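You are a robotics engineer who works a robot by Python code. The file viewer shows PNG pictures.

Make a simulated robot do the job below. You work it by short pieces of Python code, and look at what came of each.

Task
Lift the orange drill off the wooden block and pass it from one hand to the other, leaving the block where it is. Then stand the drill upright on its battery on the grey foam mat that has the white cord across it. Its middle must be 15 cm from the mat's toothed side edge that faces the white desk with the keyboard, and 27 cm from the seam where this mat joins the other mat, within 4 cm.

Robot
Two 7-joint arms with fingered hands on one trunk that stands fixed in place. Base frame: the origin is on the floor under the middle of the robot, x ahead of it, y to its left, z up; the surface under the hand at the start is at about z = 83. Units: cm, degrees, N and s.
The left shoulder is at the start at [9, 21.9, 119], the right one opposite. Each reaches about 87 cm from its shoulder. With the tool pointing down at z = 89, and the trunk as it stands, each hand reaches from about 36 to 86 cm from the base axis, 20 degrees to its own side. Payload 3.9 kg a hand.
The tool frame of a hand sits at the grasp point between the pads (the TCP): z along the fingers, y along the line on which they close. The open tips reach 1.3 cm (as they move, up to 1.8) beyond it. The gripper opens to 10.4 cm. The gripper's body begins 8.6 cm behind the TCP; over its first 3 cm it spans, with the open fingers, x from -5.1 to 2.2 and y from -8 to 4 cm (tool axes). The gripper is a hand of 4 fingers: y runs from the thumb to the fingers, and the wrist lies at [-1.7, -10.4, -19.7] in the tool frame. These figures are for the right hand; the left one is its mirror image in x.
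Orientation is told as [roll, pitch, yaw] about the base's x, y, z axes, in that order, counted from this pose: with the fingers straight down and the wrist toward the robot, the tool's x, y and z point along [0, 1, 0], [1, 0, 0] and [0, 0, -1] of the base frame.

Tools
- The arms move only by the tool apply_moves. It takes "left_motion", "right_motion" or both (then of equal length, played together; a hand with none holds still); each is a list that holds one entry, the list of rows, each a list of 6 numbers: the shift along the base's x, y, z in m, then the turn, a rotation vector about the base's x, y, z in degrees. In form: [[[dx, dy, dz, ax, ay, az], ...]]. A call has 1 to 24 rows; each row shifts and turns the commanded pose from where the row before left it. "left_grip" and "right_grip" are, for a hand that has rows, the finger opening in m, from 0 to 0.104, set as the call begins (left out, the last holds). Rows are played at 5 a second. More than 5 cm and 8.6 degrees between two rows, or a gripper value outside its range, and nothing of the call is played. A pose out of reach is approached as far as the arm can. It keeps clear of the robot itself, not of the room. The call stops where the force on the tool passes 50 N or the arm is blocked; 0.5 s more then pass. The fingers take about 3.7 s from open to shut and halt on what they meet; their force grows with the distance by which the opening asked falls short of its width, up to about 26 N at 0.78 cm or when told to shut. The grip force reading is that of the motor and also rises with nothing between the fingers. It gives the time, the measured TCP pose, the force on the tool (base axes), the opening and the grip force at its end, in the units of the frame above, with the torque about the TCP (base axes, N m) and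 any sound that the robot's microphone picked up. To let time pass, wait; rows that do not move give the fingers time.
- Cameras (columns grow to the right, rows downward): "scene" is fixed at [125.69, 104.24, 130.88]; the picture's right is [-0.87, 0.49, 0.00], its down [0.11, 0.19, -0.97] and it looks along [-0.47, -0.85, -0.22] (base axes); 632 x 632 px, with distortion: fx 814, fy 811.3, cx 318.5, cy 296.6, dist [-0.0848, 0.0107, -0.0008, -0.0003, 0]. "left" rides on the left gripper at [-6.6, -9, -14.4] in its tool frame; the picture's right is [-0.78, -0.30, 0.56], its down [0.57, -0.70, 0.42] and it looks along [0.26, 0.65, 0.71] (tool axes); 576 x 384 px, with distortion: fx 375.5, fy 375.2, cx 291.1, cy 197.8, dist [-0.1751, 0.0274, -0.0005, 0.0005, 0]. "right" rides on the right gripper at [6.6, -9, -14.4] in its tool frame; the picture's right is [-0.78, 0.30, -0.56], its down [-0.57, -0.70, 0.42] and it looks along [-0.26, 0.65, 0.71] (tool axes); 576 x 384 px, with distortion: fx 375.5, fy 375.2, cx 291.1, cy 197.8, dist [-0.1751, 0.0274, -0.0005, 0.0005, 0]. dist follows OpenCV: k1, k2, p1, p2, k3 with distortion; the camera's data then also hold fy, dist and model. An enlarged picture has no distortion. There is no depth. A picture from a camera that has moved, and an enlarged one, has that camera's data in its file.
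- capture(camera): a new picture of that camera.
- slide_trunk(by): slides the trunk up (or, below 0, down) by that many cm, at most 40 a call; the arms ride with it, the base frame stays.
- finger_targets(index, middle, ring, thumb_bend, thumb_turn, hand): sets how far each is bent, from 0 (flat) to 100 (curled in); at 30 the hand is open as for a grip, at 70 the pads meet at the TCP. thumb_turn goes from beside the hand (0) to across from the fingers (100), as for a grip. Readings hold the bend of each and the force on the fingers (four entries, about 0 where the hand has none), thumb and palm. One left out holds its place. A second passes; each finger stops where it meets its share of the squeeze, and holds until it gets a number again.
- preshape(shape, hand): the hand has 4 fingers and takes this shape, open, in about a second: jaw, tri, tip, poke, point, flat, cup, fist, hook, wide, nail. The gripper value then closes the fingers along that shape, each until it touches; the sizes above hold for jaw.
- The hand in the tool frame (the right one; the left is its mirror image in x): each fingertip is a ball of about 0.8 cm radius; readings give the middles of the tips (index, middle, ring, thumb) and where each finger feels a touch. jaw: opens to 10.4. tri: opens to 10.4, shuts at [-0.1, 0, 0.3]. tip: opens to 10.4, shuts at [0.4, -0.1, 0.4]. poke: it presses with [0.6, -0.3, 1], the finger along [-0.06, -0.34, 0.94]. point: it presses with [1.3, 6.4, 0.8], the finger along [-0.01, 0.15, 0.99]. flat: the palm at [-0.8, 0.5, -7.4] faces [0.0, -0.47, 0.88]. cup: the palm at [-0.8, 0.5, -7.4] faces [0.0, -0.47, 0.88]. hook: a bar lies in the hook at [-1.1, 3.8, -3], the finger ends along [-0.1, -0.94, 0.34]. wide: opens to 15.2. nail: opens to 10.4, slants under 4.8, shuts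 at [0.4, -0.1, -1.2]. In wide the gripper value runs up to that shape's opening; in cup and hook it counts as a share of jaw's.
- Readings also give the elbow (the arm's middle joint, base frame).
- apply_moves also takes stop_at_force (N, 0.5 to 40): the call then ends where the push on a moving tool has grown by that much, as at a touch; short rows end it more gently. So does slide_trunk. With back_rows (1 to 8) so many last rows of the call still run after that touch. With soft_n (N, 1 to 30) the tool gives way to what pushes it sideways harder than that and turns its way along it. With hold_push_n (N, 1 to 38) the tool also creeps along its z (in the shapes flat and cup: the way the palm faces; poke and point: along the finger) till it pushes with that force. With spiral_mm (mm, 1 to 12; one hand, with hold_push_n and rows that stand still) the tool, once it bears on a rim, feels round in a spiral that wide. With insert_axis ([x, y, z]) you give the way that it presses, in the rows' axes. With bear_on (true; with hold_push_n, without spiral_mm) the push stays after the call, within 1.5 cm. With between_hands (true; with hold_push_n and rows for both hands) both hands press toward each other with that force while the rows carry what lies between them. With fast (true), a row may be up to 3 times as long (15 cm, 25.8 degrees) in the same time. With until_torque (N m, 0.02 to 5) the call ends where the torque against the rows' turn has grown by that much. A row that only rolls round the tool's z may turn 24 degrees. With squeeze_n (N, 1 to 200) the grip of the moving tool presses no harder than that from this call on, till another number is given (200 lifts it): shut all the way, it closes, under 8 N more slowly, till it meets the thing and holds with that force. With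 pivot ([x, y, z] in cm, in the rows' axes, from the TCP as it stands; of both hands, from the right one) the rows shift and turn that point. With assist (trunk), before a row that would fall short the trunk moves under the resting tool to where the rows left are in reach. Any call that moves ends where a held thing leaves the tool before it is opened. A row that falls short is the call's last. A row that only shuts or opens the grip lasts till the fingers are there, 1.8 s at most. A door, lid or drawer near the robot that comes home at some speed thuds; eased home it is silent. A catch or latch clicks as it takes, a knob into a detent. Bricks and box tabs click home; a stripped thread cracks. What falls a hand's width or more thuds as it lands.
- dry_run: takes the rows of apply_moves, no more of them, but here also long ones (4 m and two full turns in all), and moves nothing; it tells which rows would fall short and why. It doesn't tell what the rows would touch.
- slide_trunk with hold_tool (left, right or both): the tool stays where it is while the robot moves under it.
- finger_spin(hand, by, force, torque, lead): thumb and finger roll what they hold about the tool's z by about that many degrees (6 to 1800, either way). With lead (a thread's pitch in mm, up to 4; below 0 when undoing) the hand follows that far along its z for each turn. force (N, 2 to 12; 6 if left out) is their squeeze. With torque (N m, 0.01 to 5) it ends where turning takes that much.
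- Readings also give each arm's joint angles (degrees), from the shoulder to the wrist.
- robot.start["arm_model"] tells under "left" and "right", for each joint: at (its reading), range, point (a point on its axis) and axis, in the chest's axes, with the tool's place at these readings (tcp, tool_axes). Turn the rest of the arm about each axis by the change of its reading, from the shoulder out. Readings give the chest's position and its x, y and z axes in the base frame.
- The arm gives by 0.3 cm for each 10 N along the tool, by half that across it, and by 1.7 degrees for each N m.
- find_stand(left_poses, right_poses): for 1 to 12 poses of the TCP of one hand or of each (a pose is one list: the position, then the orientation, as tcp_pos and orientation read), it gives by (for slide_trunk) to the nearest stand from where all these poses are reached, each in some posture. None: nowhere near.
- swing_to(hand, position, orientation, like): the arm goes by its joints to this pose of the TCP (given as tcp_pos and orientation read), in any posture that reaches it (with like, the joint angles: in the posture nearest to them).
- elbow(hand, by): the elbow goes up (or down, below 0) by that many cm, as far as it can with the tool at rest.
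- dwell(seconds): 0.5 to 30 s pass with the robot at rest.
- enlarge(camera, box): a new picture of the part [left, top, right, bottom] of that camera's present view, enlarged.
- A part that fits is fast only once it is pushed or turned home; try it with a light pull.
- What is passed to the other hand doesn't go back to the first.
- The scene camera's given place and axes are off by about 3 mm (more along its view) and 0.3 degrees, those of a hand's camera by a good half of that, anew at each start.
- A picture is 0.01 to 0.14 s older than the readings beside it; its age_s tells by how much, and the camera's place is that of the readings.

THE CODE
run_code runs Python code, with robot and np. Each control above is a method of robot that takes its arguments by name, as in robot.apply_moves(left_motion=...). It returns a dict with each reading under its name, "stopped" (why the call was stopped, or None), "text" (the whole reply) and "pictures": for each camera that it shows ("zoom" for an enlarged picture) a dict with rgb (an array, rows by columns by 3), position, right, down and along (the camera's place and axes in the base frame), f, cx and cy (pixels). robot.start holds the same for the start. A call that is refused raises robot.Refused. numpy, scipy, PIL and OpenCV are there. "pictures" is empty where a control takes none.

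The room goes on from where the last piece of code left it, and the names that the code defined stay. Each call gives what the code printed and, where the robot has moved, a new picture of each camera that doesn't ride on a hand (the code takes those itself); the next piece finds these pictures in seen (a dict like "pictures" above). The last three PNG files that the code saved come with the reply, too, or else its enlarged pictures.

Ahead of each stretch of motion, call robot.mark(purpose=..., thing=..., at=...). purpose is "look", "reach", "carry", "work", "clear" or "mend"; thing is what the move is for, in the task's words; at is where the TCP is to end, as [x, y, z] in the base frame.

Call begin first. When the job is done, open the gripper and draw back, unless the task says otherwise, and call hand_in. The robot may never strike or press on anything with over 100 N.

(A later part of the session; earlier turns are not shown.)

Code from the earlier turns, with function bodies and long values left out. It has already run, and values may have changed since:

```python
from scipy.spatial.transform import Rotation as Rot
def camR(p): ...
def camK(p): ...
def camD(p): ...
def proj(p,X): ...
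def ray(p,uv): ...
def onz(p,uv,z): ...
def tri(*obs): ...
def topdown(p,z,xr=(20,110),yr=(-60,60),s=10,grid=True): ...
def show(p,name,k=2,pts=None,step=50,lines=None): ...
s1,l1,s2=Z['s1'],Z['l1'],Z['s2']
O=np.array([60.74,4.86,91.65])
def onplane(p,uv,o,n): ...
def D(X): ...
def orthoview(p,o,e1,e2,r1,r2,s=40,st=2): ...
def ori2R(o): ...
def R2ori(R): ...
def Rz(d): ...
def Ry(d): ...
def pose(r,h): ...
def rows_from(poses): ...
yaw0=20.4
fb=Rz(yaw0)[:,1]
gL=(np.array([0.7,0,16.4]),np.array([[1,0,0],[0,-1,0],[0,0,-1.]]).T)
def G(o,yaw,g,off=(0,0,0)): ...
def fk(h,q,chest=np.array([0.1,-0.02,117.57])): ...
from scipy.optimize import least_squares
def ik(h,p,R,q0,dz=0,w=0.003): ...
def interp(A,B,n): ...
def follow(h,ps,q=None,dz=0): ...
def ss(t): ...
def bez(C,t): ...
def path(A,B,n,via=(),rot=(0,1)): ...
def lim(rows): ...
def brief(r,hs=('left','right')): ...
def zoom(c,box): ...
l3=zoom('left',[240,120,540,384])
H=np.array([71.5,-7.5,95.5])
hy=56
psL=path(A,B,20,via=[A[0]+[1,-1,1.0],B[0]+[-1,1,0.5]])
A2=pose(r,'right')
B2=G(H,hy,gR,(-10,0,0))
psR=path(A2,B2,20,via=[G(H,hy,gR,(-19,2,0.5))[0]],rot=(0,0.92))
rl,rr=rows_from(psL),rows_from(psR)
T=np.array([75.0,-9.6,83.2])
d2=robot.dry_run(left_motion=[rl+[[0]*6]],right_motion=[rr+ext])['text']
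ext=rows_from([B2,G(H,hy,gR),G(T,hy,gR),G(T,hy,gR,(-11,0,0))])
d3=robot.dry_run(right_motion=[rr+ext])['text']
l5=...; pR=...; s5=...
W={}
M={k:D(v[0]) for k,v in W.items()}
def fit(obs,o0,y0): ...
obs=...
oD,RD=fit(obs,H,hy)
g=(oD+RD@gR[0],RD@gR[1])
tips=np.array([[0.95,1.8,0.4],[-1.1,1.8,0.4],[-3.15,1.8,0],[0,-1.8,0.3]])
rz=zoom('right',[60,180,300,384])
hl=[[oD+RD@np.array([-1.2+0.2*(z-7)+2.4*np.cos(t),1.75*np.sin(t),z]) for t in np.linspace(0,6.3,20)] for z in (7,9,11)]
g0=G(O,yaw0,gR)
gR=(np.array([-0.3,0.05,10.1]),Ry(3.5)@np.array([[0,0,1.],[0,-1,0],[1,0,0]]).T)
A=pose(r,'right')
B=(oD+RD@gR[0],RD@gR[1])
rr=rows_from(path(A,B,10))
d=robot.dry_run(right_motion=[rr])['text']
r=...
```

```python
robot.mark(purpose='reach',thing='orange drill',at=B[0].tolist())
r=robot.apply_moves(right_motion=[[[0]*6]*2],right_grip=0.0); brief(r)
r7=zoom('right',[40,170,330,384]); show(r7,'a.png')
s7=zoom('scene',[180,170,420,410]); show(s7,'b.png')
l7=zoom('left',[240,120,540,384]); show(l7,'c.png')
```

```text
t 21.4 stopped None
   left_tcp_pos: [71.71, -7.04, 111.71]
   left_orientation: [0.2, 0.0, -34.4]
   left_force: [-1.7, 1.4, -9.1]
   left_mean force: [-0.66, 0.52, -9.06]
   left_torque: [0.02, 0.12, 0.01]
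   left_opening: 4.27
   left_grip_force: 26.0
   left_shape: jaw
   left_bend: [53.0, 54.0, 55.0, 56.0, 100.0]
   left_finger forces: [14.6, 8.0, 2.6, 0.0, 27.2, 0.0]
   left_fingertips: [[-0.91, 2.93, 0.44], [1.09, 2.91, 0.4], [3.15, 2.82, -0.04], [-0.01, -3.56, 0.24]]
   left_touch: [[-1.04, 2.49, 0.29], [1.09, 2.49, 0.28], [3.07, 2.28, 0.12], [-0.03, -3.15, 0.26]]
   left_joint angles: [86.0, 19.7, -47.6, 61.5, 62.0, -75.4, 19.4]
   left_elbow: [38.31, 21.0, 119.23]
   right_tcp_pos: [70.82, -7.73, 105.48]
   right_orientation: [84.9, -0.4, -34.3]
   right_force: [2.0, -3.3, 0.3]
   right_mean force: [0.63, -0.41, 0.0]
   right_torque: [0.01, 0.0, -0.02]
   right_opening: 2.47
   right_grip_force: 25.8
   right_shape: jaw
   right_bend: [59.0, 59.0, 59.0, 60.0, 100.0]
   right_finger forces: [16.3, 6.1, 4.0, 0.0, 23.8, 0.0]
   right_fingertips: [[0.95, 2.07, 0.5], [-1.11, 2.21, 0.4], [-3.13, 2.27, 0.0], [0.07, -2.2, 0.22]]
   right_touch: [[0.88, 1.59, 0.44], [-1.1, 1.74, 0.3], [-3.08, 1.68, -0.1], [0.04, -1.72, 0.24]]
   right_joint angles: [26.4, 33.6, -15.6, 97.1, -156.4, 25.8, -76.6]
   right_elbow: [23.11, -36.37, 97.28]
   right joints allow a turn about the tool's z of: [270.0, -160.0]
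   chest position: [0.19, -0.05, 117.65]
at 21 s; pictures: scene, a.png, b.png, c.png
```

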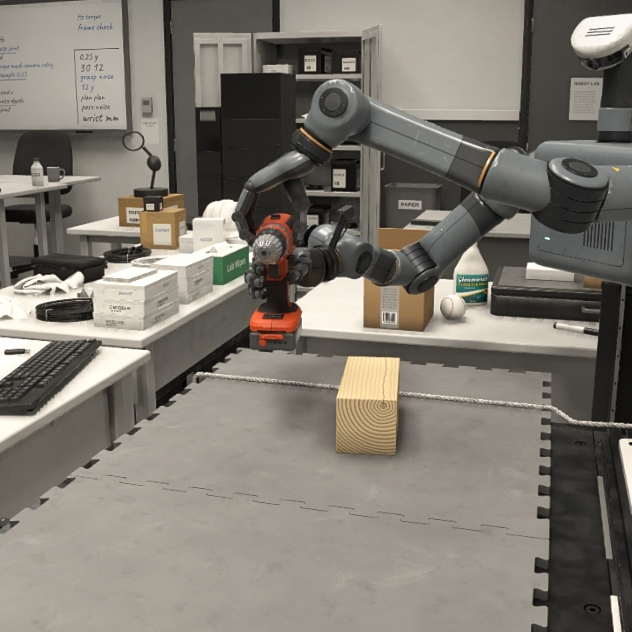

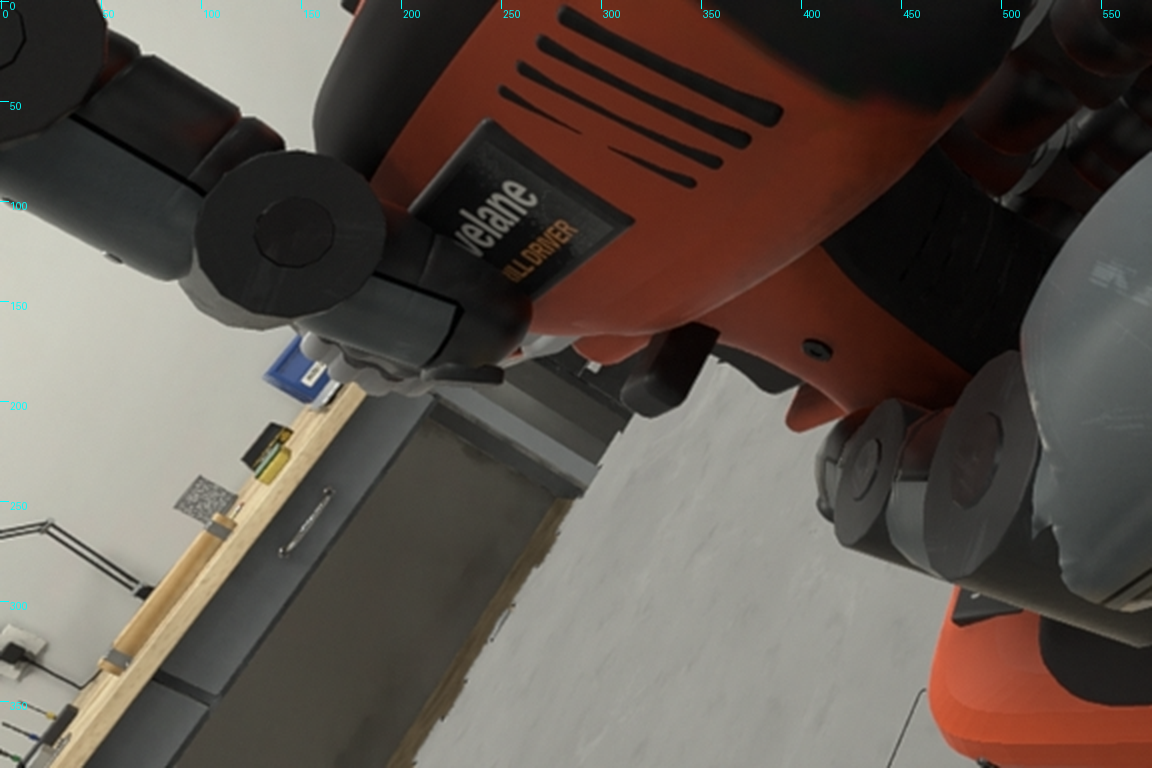

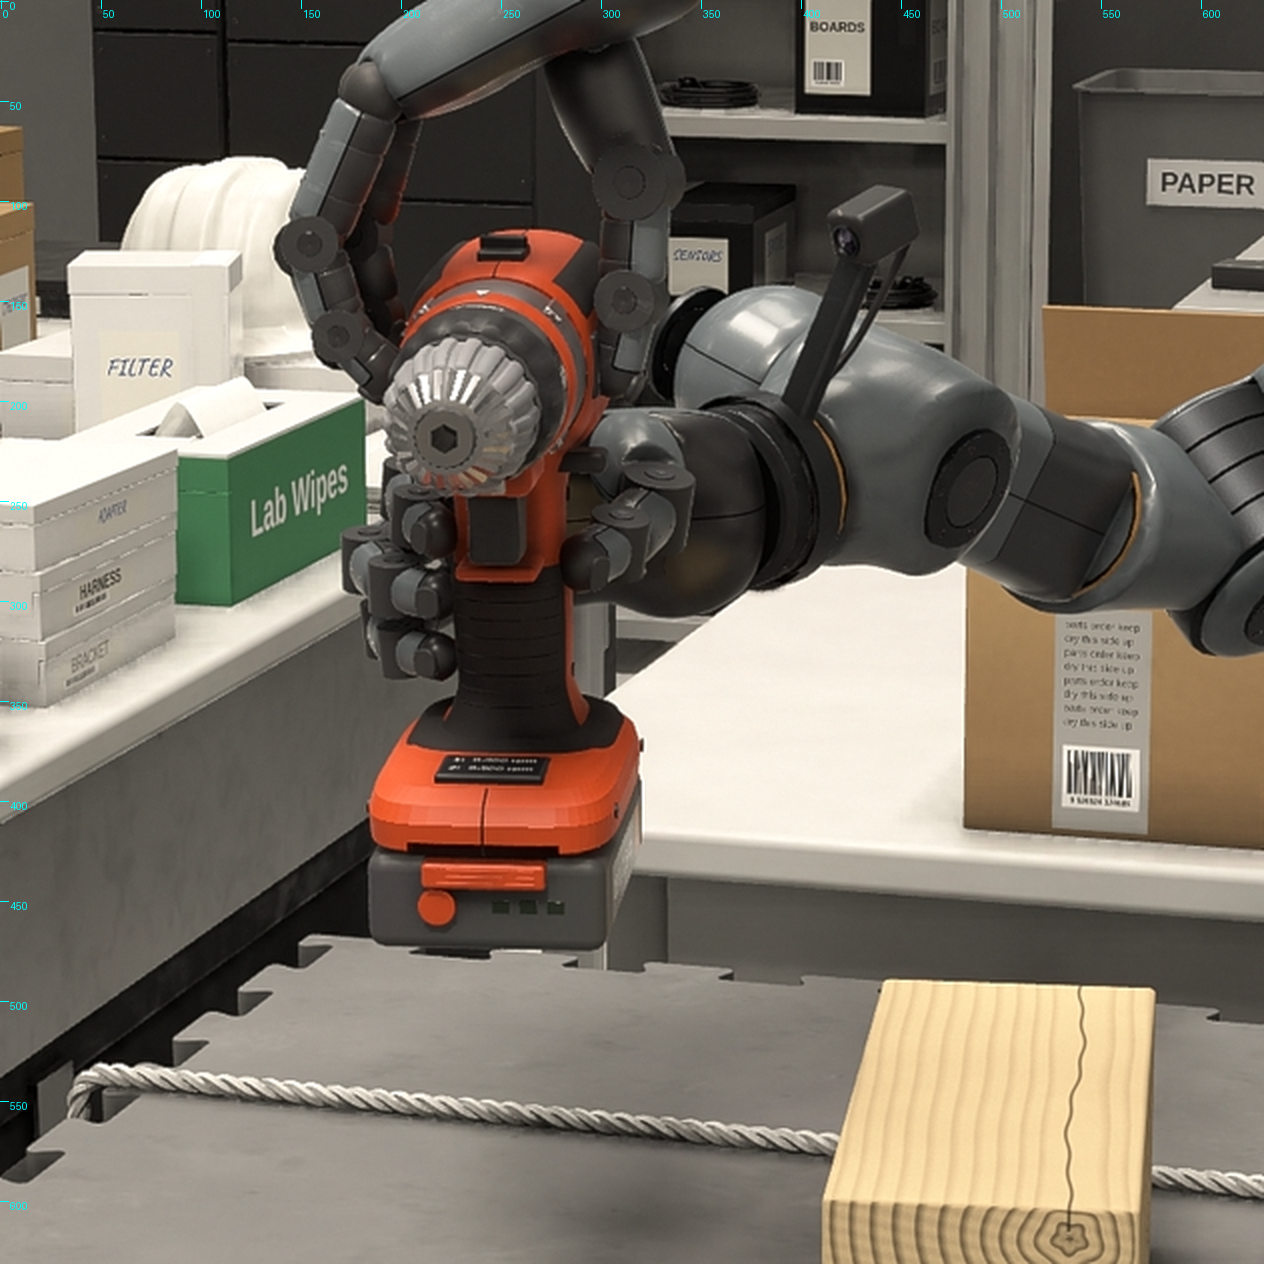

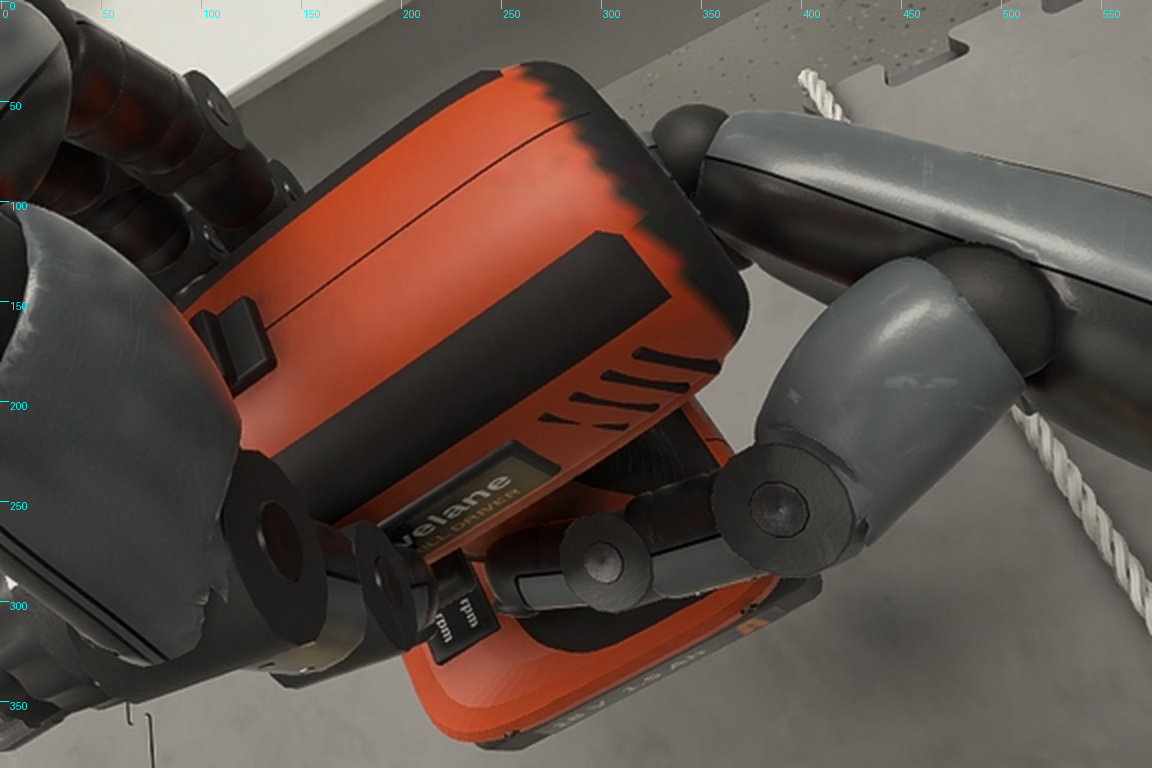

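```python
robot.mark(purpose='clear',thing='orange drill',at=list(r['left_tcp_pos']))
r=robot.apply_moves(left_motion=[[[0]*6]],left_grip=0.075); brief(r)
r8=zoom('right',[40,170,330,384]); show(r8,'a.png')
s8=zoom('scene',[180,170,420,410]); show(s8,'b.png')
l8=zoom('left',[240,120,540,384]); show(l8,'c.png')
```

```text
t 23.1 stopped None
   left_tcp_pos: [71.76, -7.09, 111.78]
   left_orientation: [0.4, -0.2, -34.3]
   left_force: [0.4, 0.4, 0.5]
   left_mean force: [-0.67, 0.77, -2.14]
   left_torque: [-0.01, 0.0, -0.01]
   left_opening: 7.52
   left_grip_force: 0.0
   left_shape: jaw
   left_bend: [41.0, 41.0, 41.0, 41.0, 99.0]
   left_finger forces: [0.0, 0.1, 0.1, 0.0, 0.0, 0.0]
   left_fingertips: [[-1.14, 4.55, 0.4], [1.05, 4.48, 0.45], [3.15, 4.48, 0.15], [-0.01, -4.66, 0.25]]
   left_joint angles: [86.0, 19.7, -47.6, 61.6, 61.8, -75.2, 19.5]
   left_elbow: [38.31, 21.0, 119.23]
   right_tcp_pos: [70.92, -7.61, 105.29]
   right_orientation: [84.8, -0.4, -34.2]
   right_force: [-0.3, -0.3, -3.0]
   right_mean force: [0.61, -0.74, -2.02]
   right_torque: [-0.11, 0.05, 0.01]
   right_opening: 2.44
   right_grip_force: 25.8
   right_shape: jaw
   right_bend: [60.0, 60.0, 59.0, 60.0, 100.0]
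   right_finger forces: [16.2, 5.6, 3.3, 0.0, 25.1, 0.1]
   right_fingertips: [[0.9, 1.95, 0.44], [-1.07, 2.06, 0.44], [-3.08, 2.2, 0.0], [-0.1, -2.35, 0.3]]
   right_touch: [[0.9, 1.59, 0.31], [-1.18, 1.58, 0.32], [-3.14, 1.71, -0.13], [-0.13, -1.8, 0.23]]
   right_joint angles: [26.3, 33.6, -15.7, 97.1, -156.4, 25.8, -76.7]
   right_elbow: [22.9, -36.5, 97.19]
   left joints allow a turn about the tool's z of: [30.0, -70.0]
   chest position: [0.19, -0.05, 117.65]
at 23 s; pictures: scene, a.png, b.png, c.png
```

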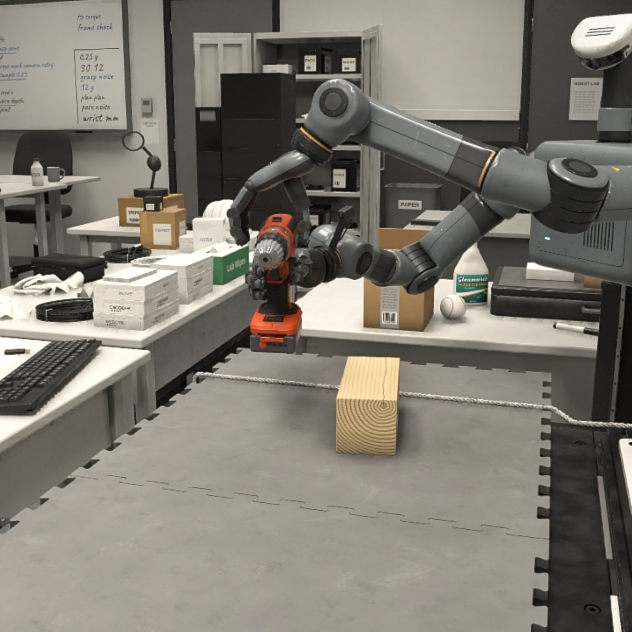

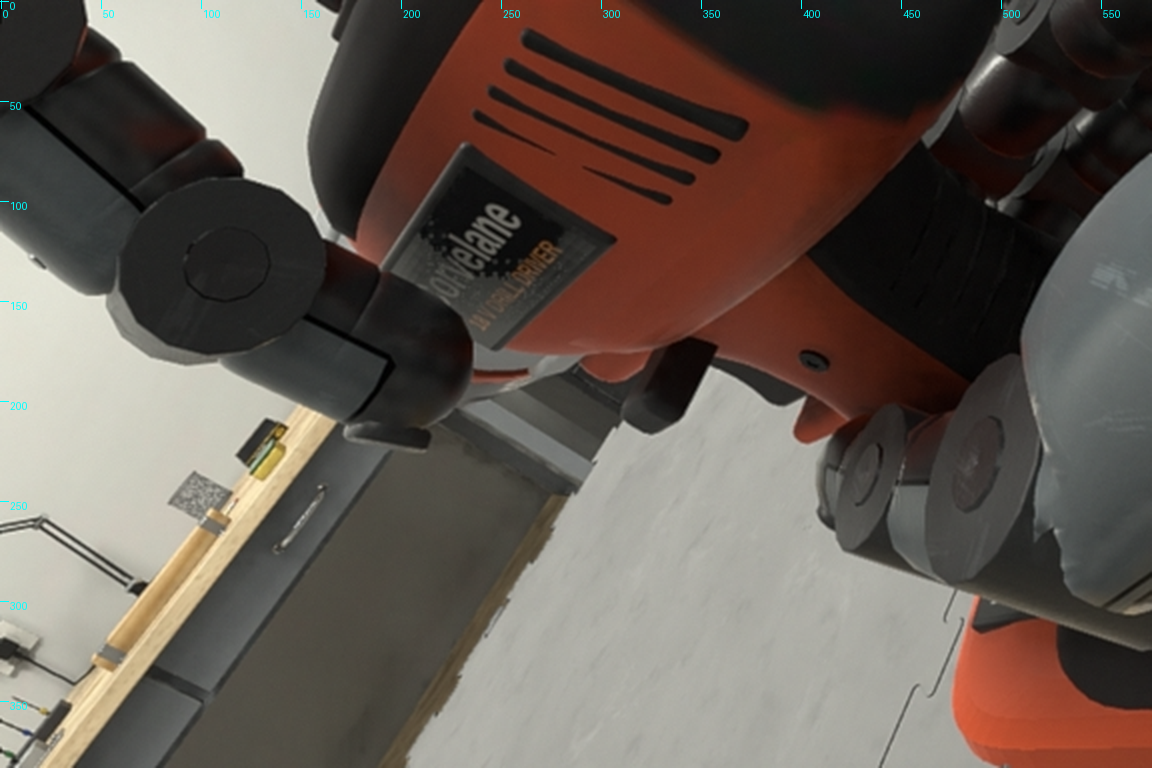

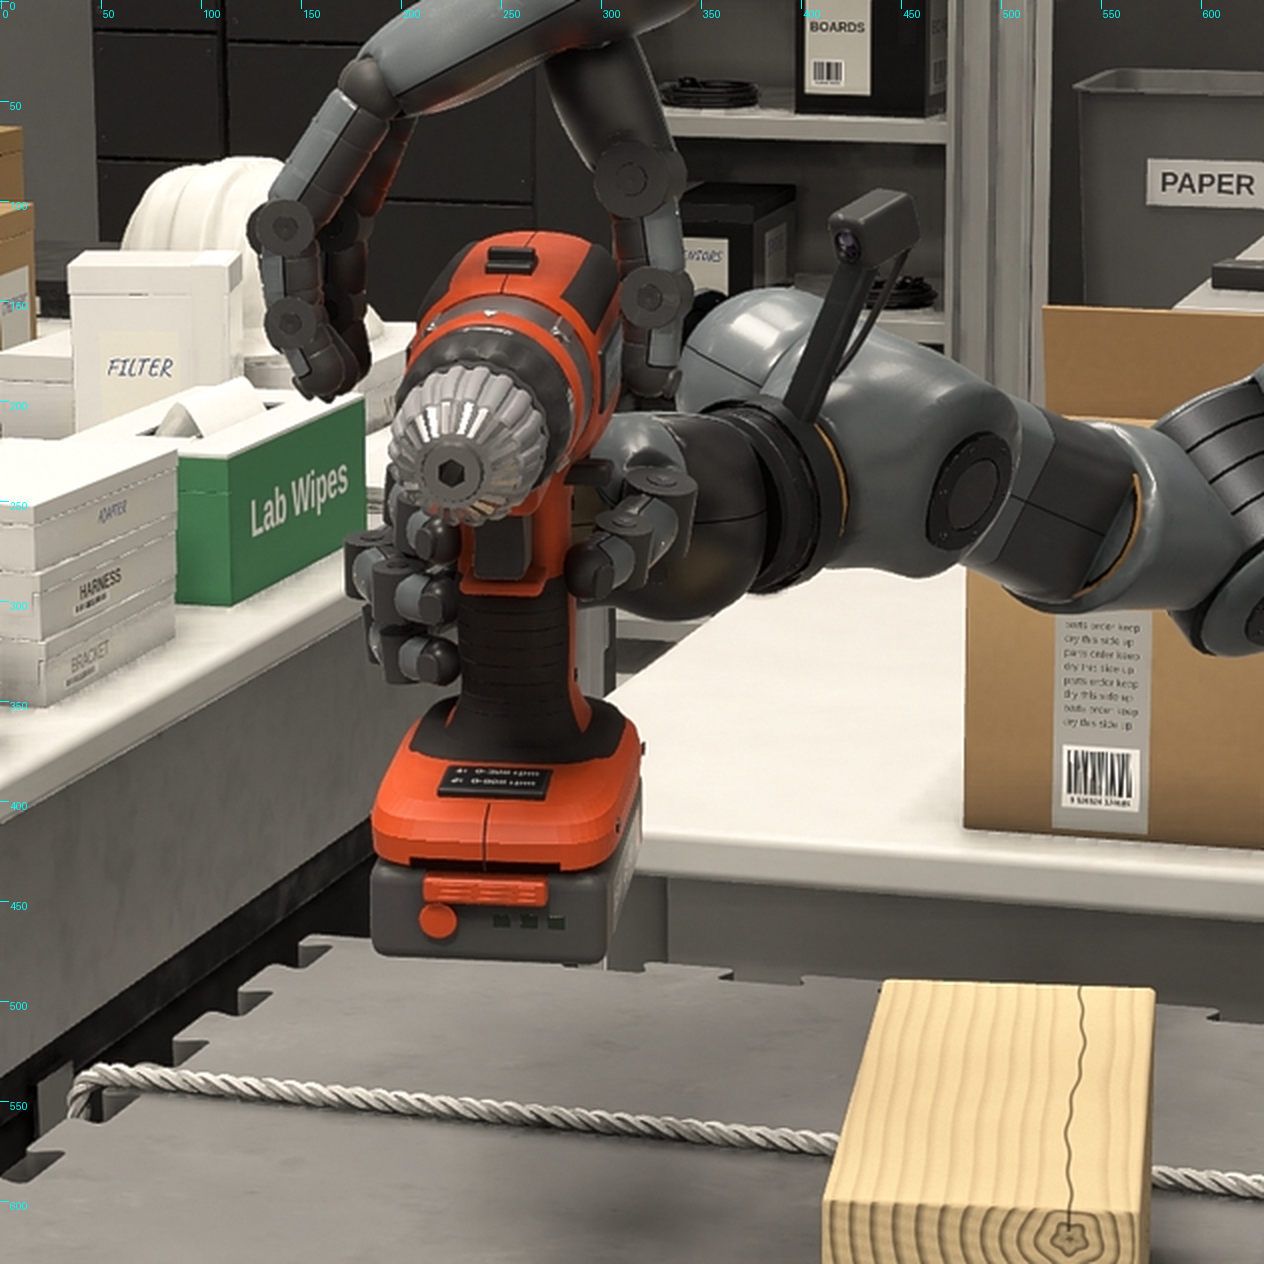

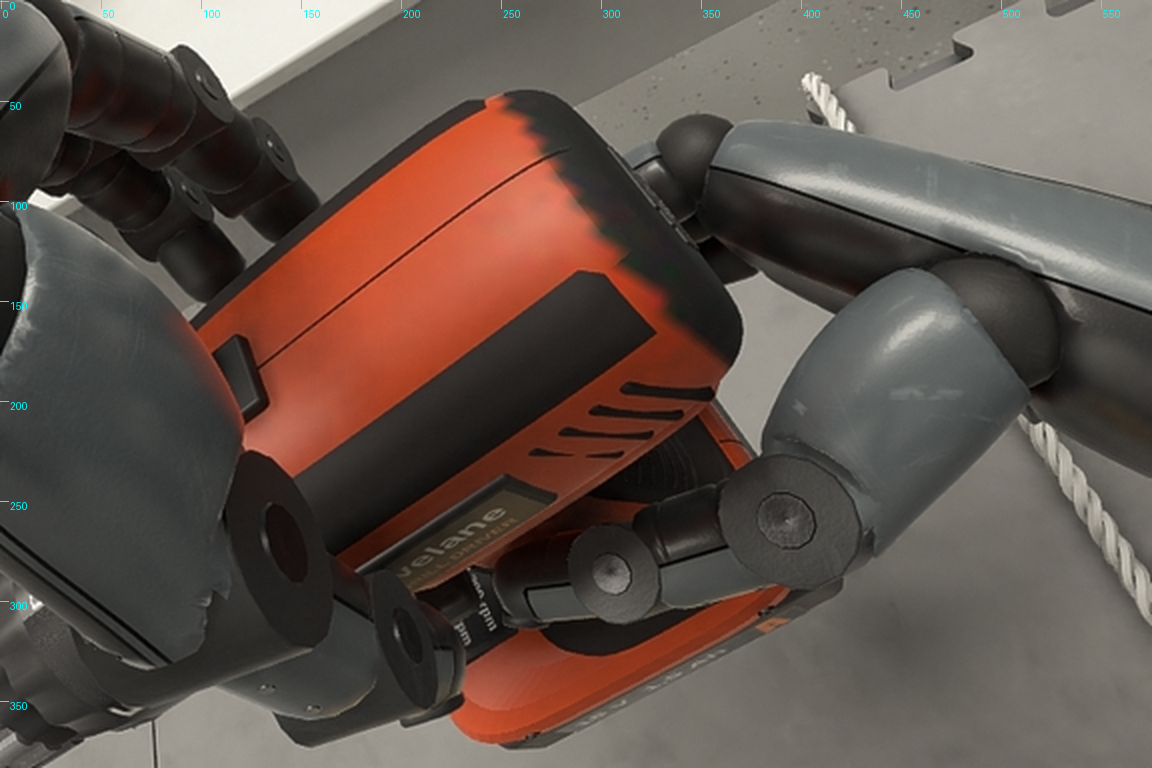

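```python
obs=[(l8,'sF',(268,367)),(l8,'sR',(385,304)),(l8,'lab',(253,238)),(l8,'strip',(327,165)),
 (s8,'tip',(225.5,236)),(s8,'sw',(255.5,125)),(s8,'seamT',(251,147)),(s8,'f1',(244,402)),(s8,'f2',(242,430)),(s8,'sF',(309,413)),(s8,'sR',(321,374)),(s8,'sH',(287.5,337)),(r8,'sU',(407,180)),(r8,'lab',(233,72))]
oD,RD=fit(obs,H,hy)
r9=zoom('right',[40,170,330,384]); s9=zoom('scene',[180,170,420,410]); show(r9,'a.png'); show(s9,'b.png')
print(robot.capture(camera='scene')['text'])
```

```text
fit [70.44 -8.35 95.12 -1.21  5.34  0.11] res [0.14 0.1  0.1  0.19 0.15 0.05 0.05 0.03 0.01 0.07 0.1  0.09 0.24 0.14]
taken
at 23 s; pictures: a.png, b.png
```

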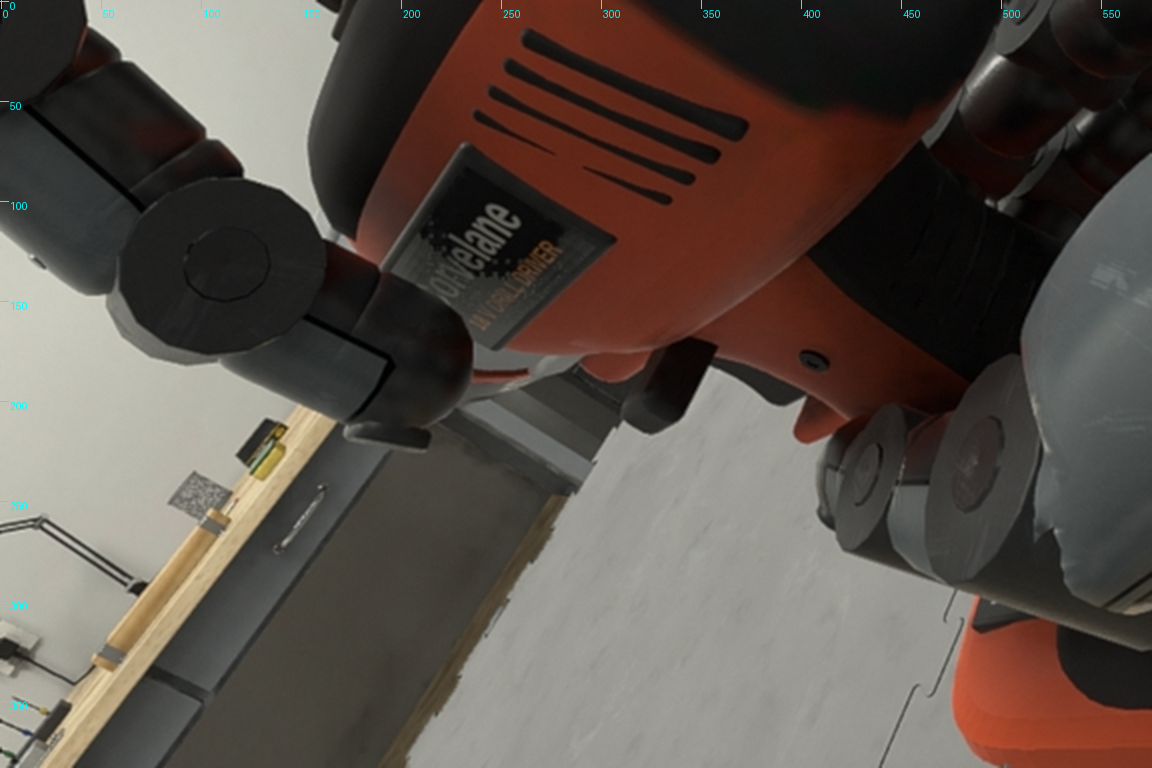

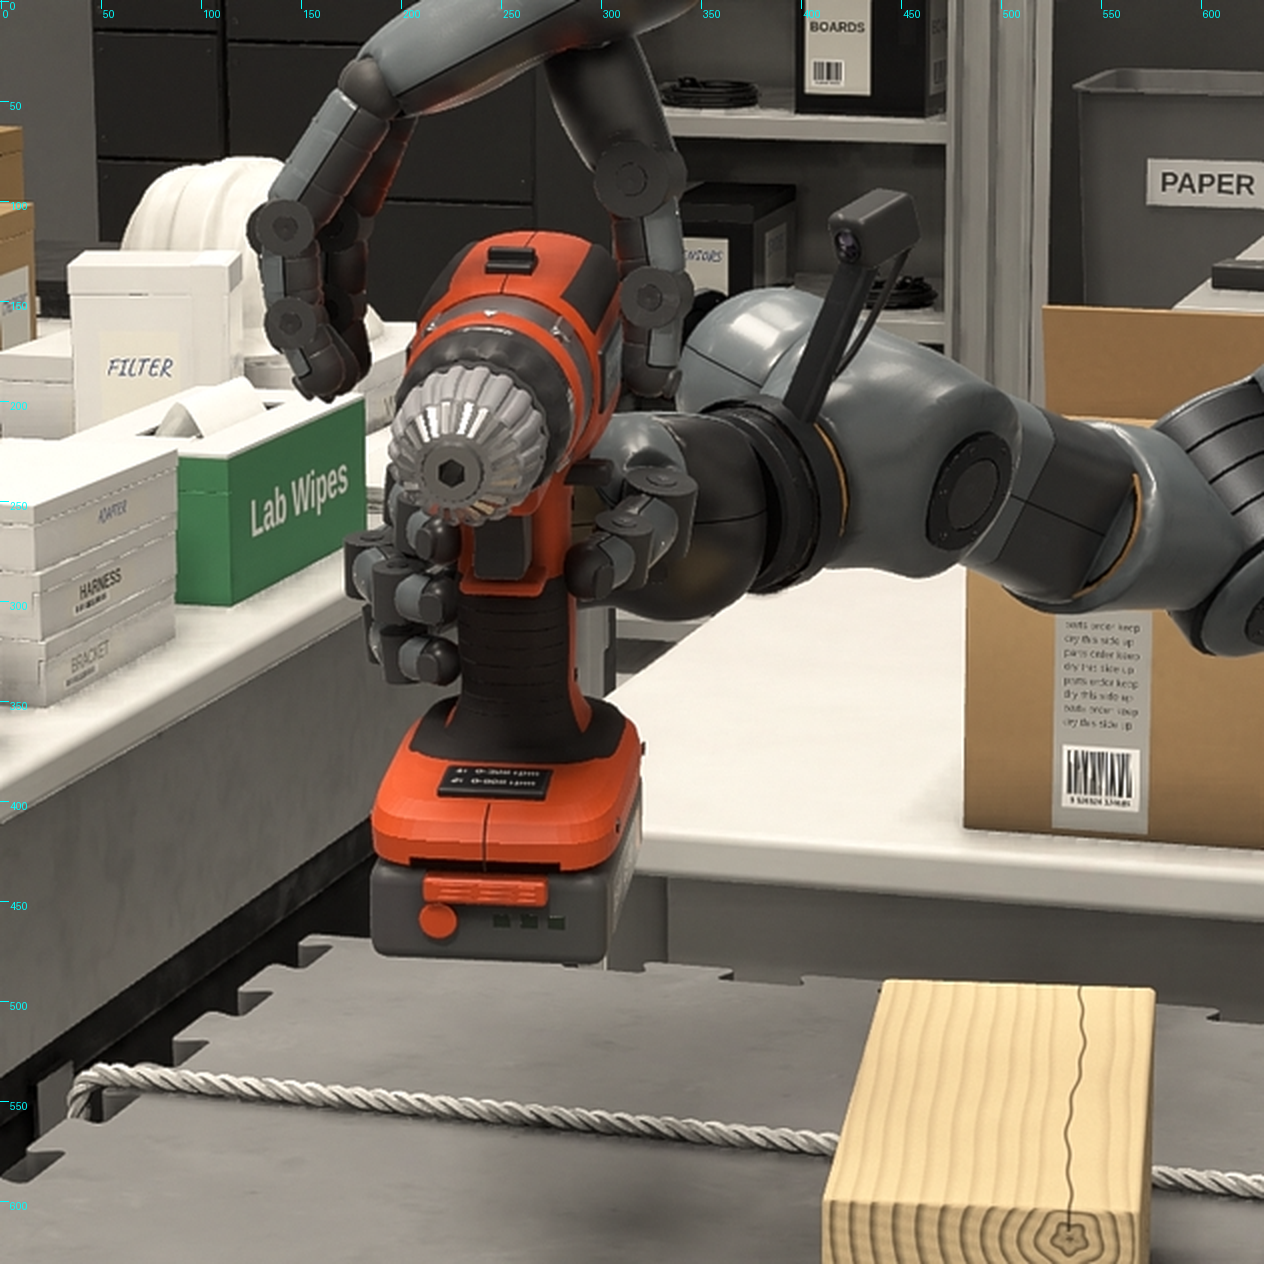

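```python
pr_,Rr_=pose(r,'right')
gR2=(RD.T@(pr_-oD),RD.T@Rr_); print(gR2[0])
TM=np.array([75.8,-8.4,83.2]); T=TM-Rz(hy)@np.array([1.4,0,0])
A2=(pr_,Rr_); B2=G(T,hy,gR2,(0,0,2.0)); print(B2[0],R2ori(B2[1]))
psR=path(A2,B2,16,via=[A2[0]+[0,0,-3],B2[0]+[0,0,3]])
A=pose(r,'left'); B=(np.array([62,10,121.]),A[1])
psL=path(A,B,16,via=[A[0]+[0,0,5],A[0]+[-.5,.5,10]])
rl,rr=rows_from(psL),rows_from(psR); print(lim(rl),lim(rr))
for a,b in zip(psL[:8],psR[:8]): print(Rz(hy).T@(a[0]-b[0]))
d=robot.dry_run(left_motion=[rl],right_motion=[rr])['text']; print(d)
d3=robot.dry_run(right_motion=[rr+rows_from([B2,G(T,hy,gR2,(0,0,-0.7)),G(T,hy,gR2,(-11,0,0))])])['text']; print(d3)
follow('right',[A2,B2,G(T,hy,gR2)],r['right_joint angles'])
if all(x.startswith('every') for x in (d,d3)):
    robot.mark(purpose='carry',thing='orange drill',at=B2[0].tolist())
    r=robot.apply_moves(left_motion=[rl],right_motion=[rr],left_grip=0.104); brief(r)
    r10=zoom('right',[40,170,330,384]); show(r10,'a.png')
    s10=zoom('scene',[170,230,410,470]); show(s10,'b.png')
    l10=zoom('left',[310,90,550,260]); show(l10,'c.png')
```

```text
[-0.07 -0.2  10.21]
[75.14 -9.73 95.41] [ 90.14   0.84 -34.29]
(np.float64(2.8659740065933392), np.float64(0.0)) (np.float64(1.1620769581359496), np.float64(0.5109543783544431))
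[ 0.9  -0.41  6.49]
[ 0.9  -0.4   6.76]
[ 0.9  -0.38  7.53]
[ 0.9  -0.26  8.72]
[ 0.9   0.01 10.28]
[ 0.94  0.54 12.1 ]
[ 1.06  1.41 14.11]
[ 1.31  2.68 16.18]
every row is in reach
left fingertips at the last pose, as now bent (base frame): [[65.2, 6.7, 120.7], [66.4, 8.5, 120.7], [67.7, 10.3, 121.0], [58.2, 12.8, 120.7]]
right fingertips at the last pose, as now bent (base frame): [[77.0, -10.6, 96.4], [77.1, -10.6, 94.4], [76.9, -11.0, 92.4], [73.4, -8.3, 95.5]]
every row is in reach
right fingertips at the last pose, as now bent (base frame): [[70.9, -19.7, 94.4], [71.0, -19.8, 92.4], [70.8, -20.1, 90.4], [67.3, -17.4, 93.5]]
right [75.14 -9.73 95.41] [  30.   32.  -24.   74. -157.    1.  -72.] 0.0 elbow [ 24.45 -34.96  97.45] j6 [ 55.41 -20.06  93.84] j7 [ 60.63 -18.29  93.8 ]
right [75.14 -9.73 93.41] [  30.   31.  -25.   71. -158.   -2.  -72.] 0.0 elbow [ 24.44 -34.46  97.14] j6 [ 55.41 -20.06  91.84] j7 [ 60.63 -18.29  91.8 ]
t 26.6 stopped None
   left_tcp_pos: [62.08, 10.1, 121.15]
   left_orientation: [0.5, -0.3, -34.3]
   left_force: [-0.9, -0.9, 0.1]
   left_torque: [-0.02, 0.0, 0.02]
   left_opening: 9.62
   left_grip_force: 0.1
   left_shape: jaw
   left_bend: [30.0, 30.0, 30.0, 36.0, 98.0]
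   left_finger forces: [0.0, 0.1, 0.0, 0.0, 0.0, 0.1]
   left_fingertips: [[-1.24, 5.81, 0.29], [1.1, 5.88, 0.43], [3.46, 5.98, 0.1], [0.01, -6.04, 0.08]]
   left_joint angles: [73.8, 48.0, -29.6, 98.1, 73.4, -93.6, 21.8]
   left_elbow: [34.14, 36.23, 118.63]
   right_tcp_pos: [75.26, -9.78, 95.38]
   right_orientation: [90.1, 0.7, -34.7]
   right_force: [1.2, 0.3, -3.0]
   right_torque: [-0.13, 0.05, -0.03]
   right_opening: 2.41
   right_grip_force: 26.3
   right_shape: jaw
   right_bend: [60.0, 60.0, 60.0, 60.0, 100.0]
   right_finger forces: [17.4, 5.9, 3.2, 0.0, 26.1, 0.1]
   right_fingertips: [[0.9, 1.95, 0.44], [-1.14, 2.13, 0.28], [-3.08, 2.2, 0.0], [-0.02, -2.35, 0.32]]
   right_touch: [[0.89, 1.6, 0.39], [-1.06, 1.61, 0.32], [-3.11, 1.56, -0.11], [0.05, -1.82, 0.19]]
   right_joint angles: [29.6, 31.4, -25.3, 70.9, -139.8, -1.7, -89.4]
   right_elbow: [24.57, -34.65, 97.23]
   left joints allow a turn about the tool's z of: [80.0, -140.0]
   right joints allow a turn about the tool's z of: [140.0, -70.0]
   chest position: [0.19, -0.03, 117.68]
at 28 s; pictures: scene, a.png, b.png, c.png
```

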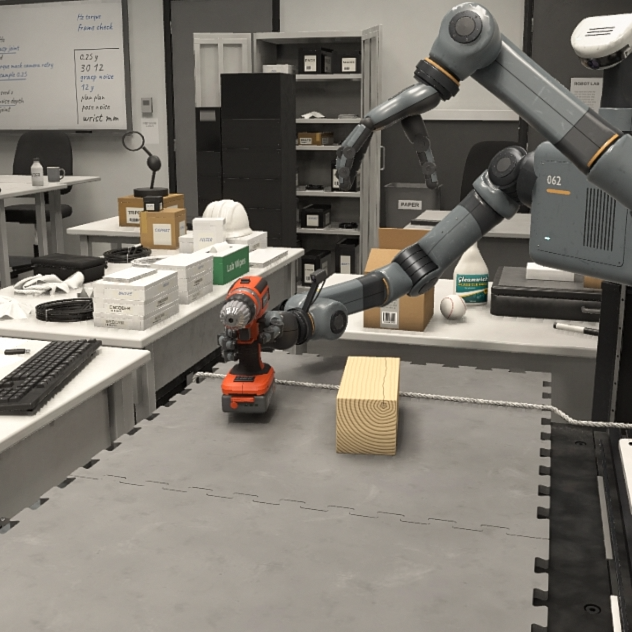

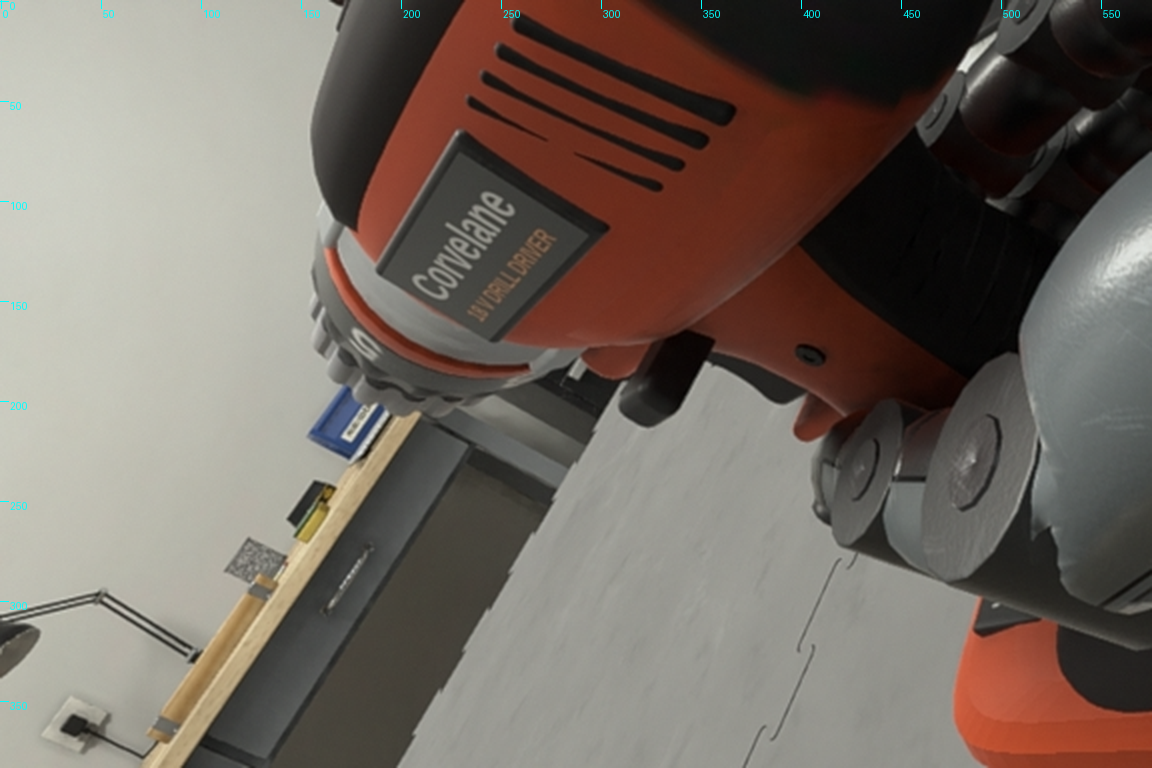

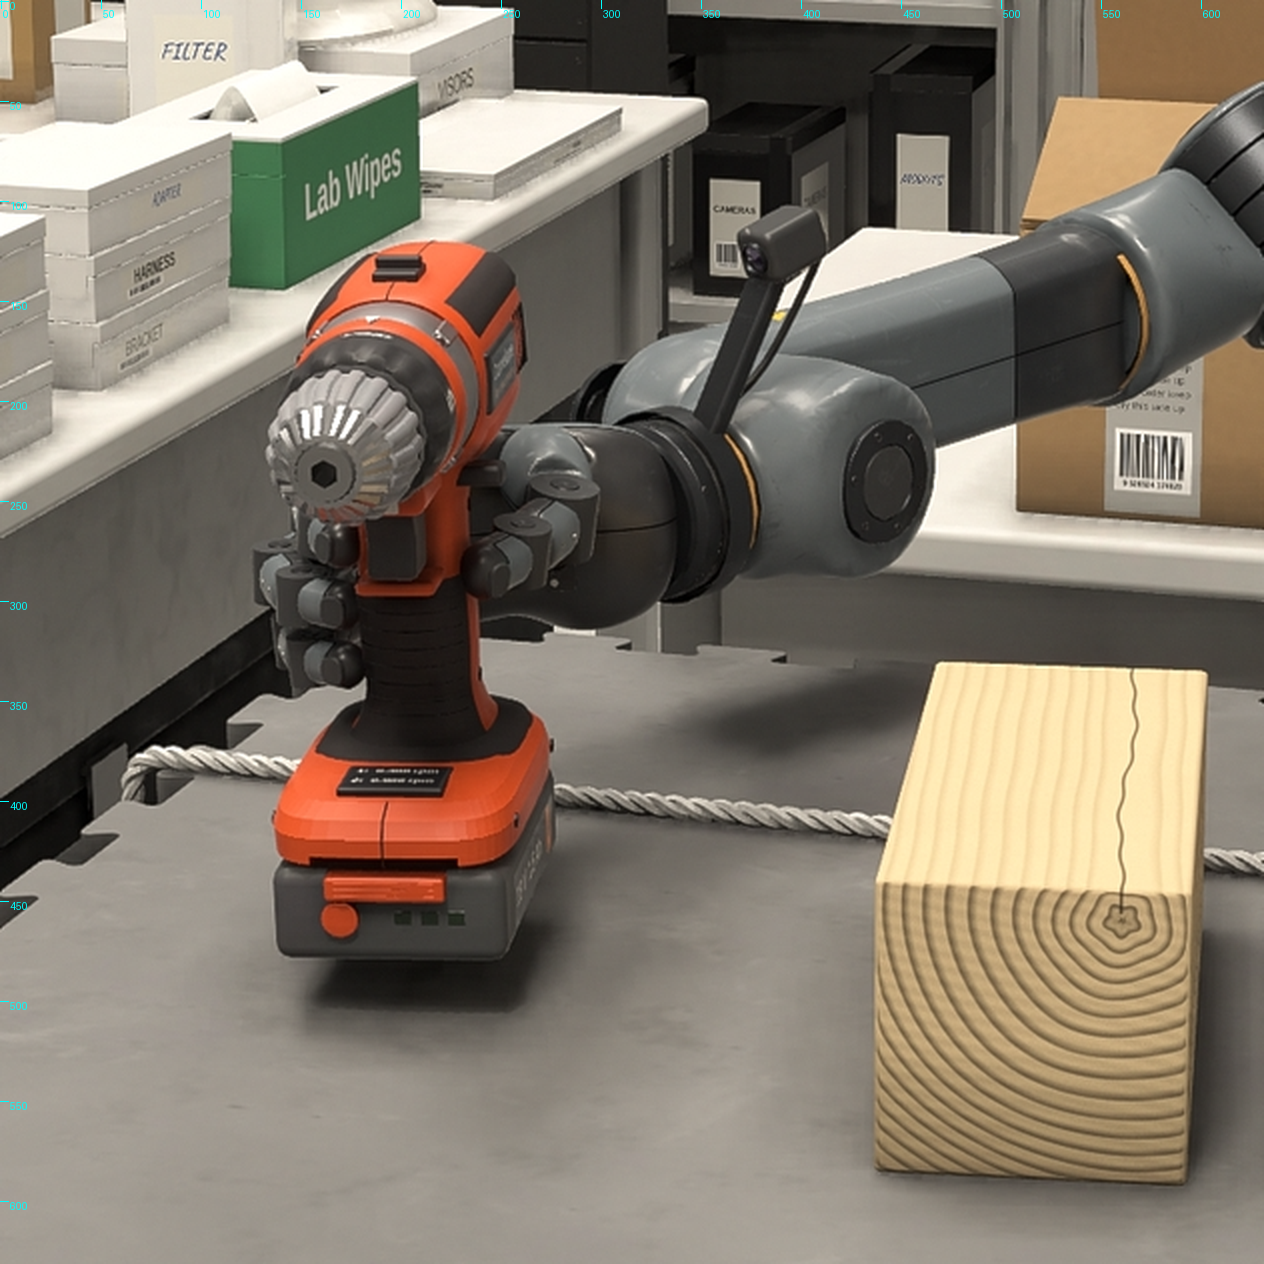

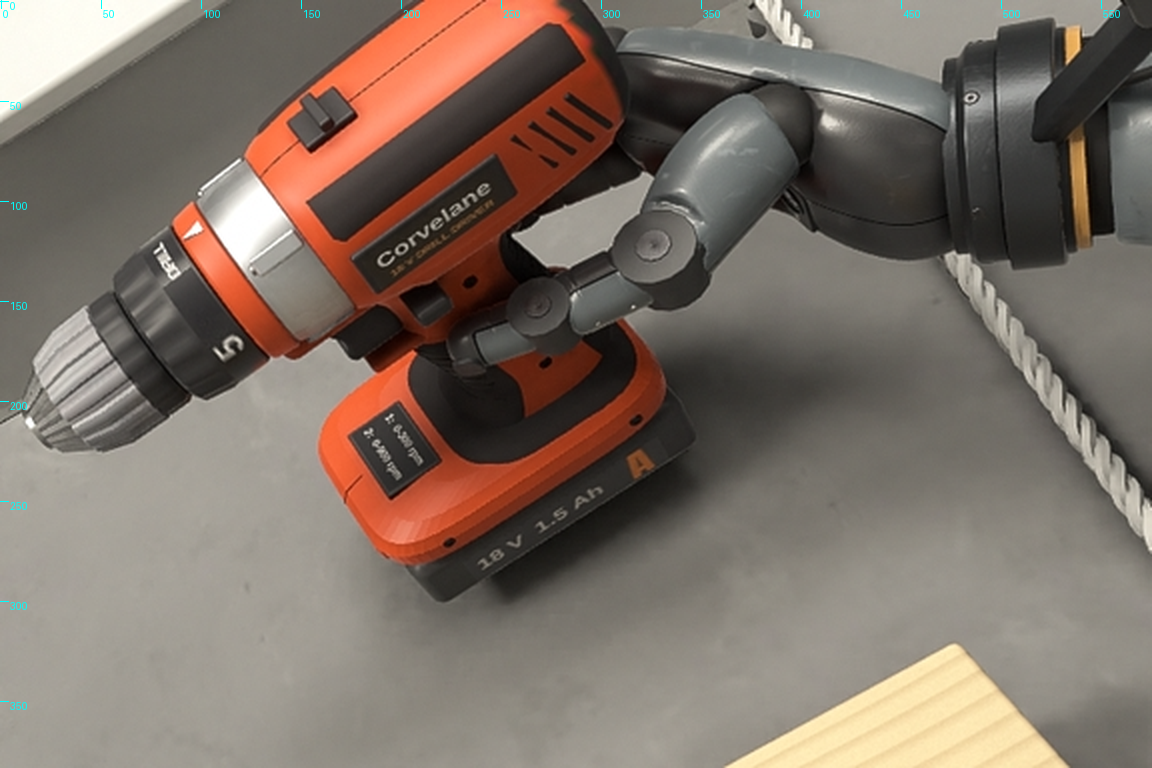

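```python
obs=[(l10,'sF',(224,271)),(l10,'sR',(318,210)),(l10,'sH',(272,180.5)),(l10,'sU',(235,141)),(l10,'lab',(248,77)),(l10,'strip',(292,28)),(l10,'seamT',(130,88)),(l10,'f1',(180,237)),(l10,'sw',(158,55)),
 (s10,'tip',(161.5,236.5)),(s10,'sw',(198.5,129)),(s10,'seamT',(192,151)),(s10,'f1',(194,401)),(s10,'f2',(191.5,429)),(s10,'sF',(258,410)),(s10,'sR',(275.5,372)),(s10,'sH',(239,335.5)),(r10,'sU',(405,177)),(r10,'lab',(230,65))]
oD,RD=fit(obs,T,hy)
mid=oD+RD@[1.4,0,10]; print(mid,'seam',(105.6-mid[0]-mid[1])/2**.5,'edge',(105.3-mid[0]+mid[1])/2**.5)
pL=robot.capture(camera='left')['pictures']['left']; topdown(pL,83.2,xr=(50,110),yr=(-45,30),s=15).save('a.png')
```

```text
fit [74.73 -9.72 85.18  1.17  0.46 -0.32] res [0.06 0.11 0.03 0.17 0.08 0.78 0.13 0.11 0.21 0.15 0.09 0.15 0.02 0.04
 0.13 0.12 0.2  0.36 0.33]
[75.73 -8.61 95.17] seam 27.208058093869298 edge 14.821951732965495
at 30 s; pictures: a.png
```

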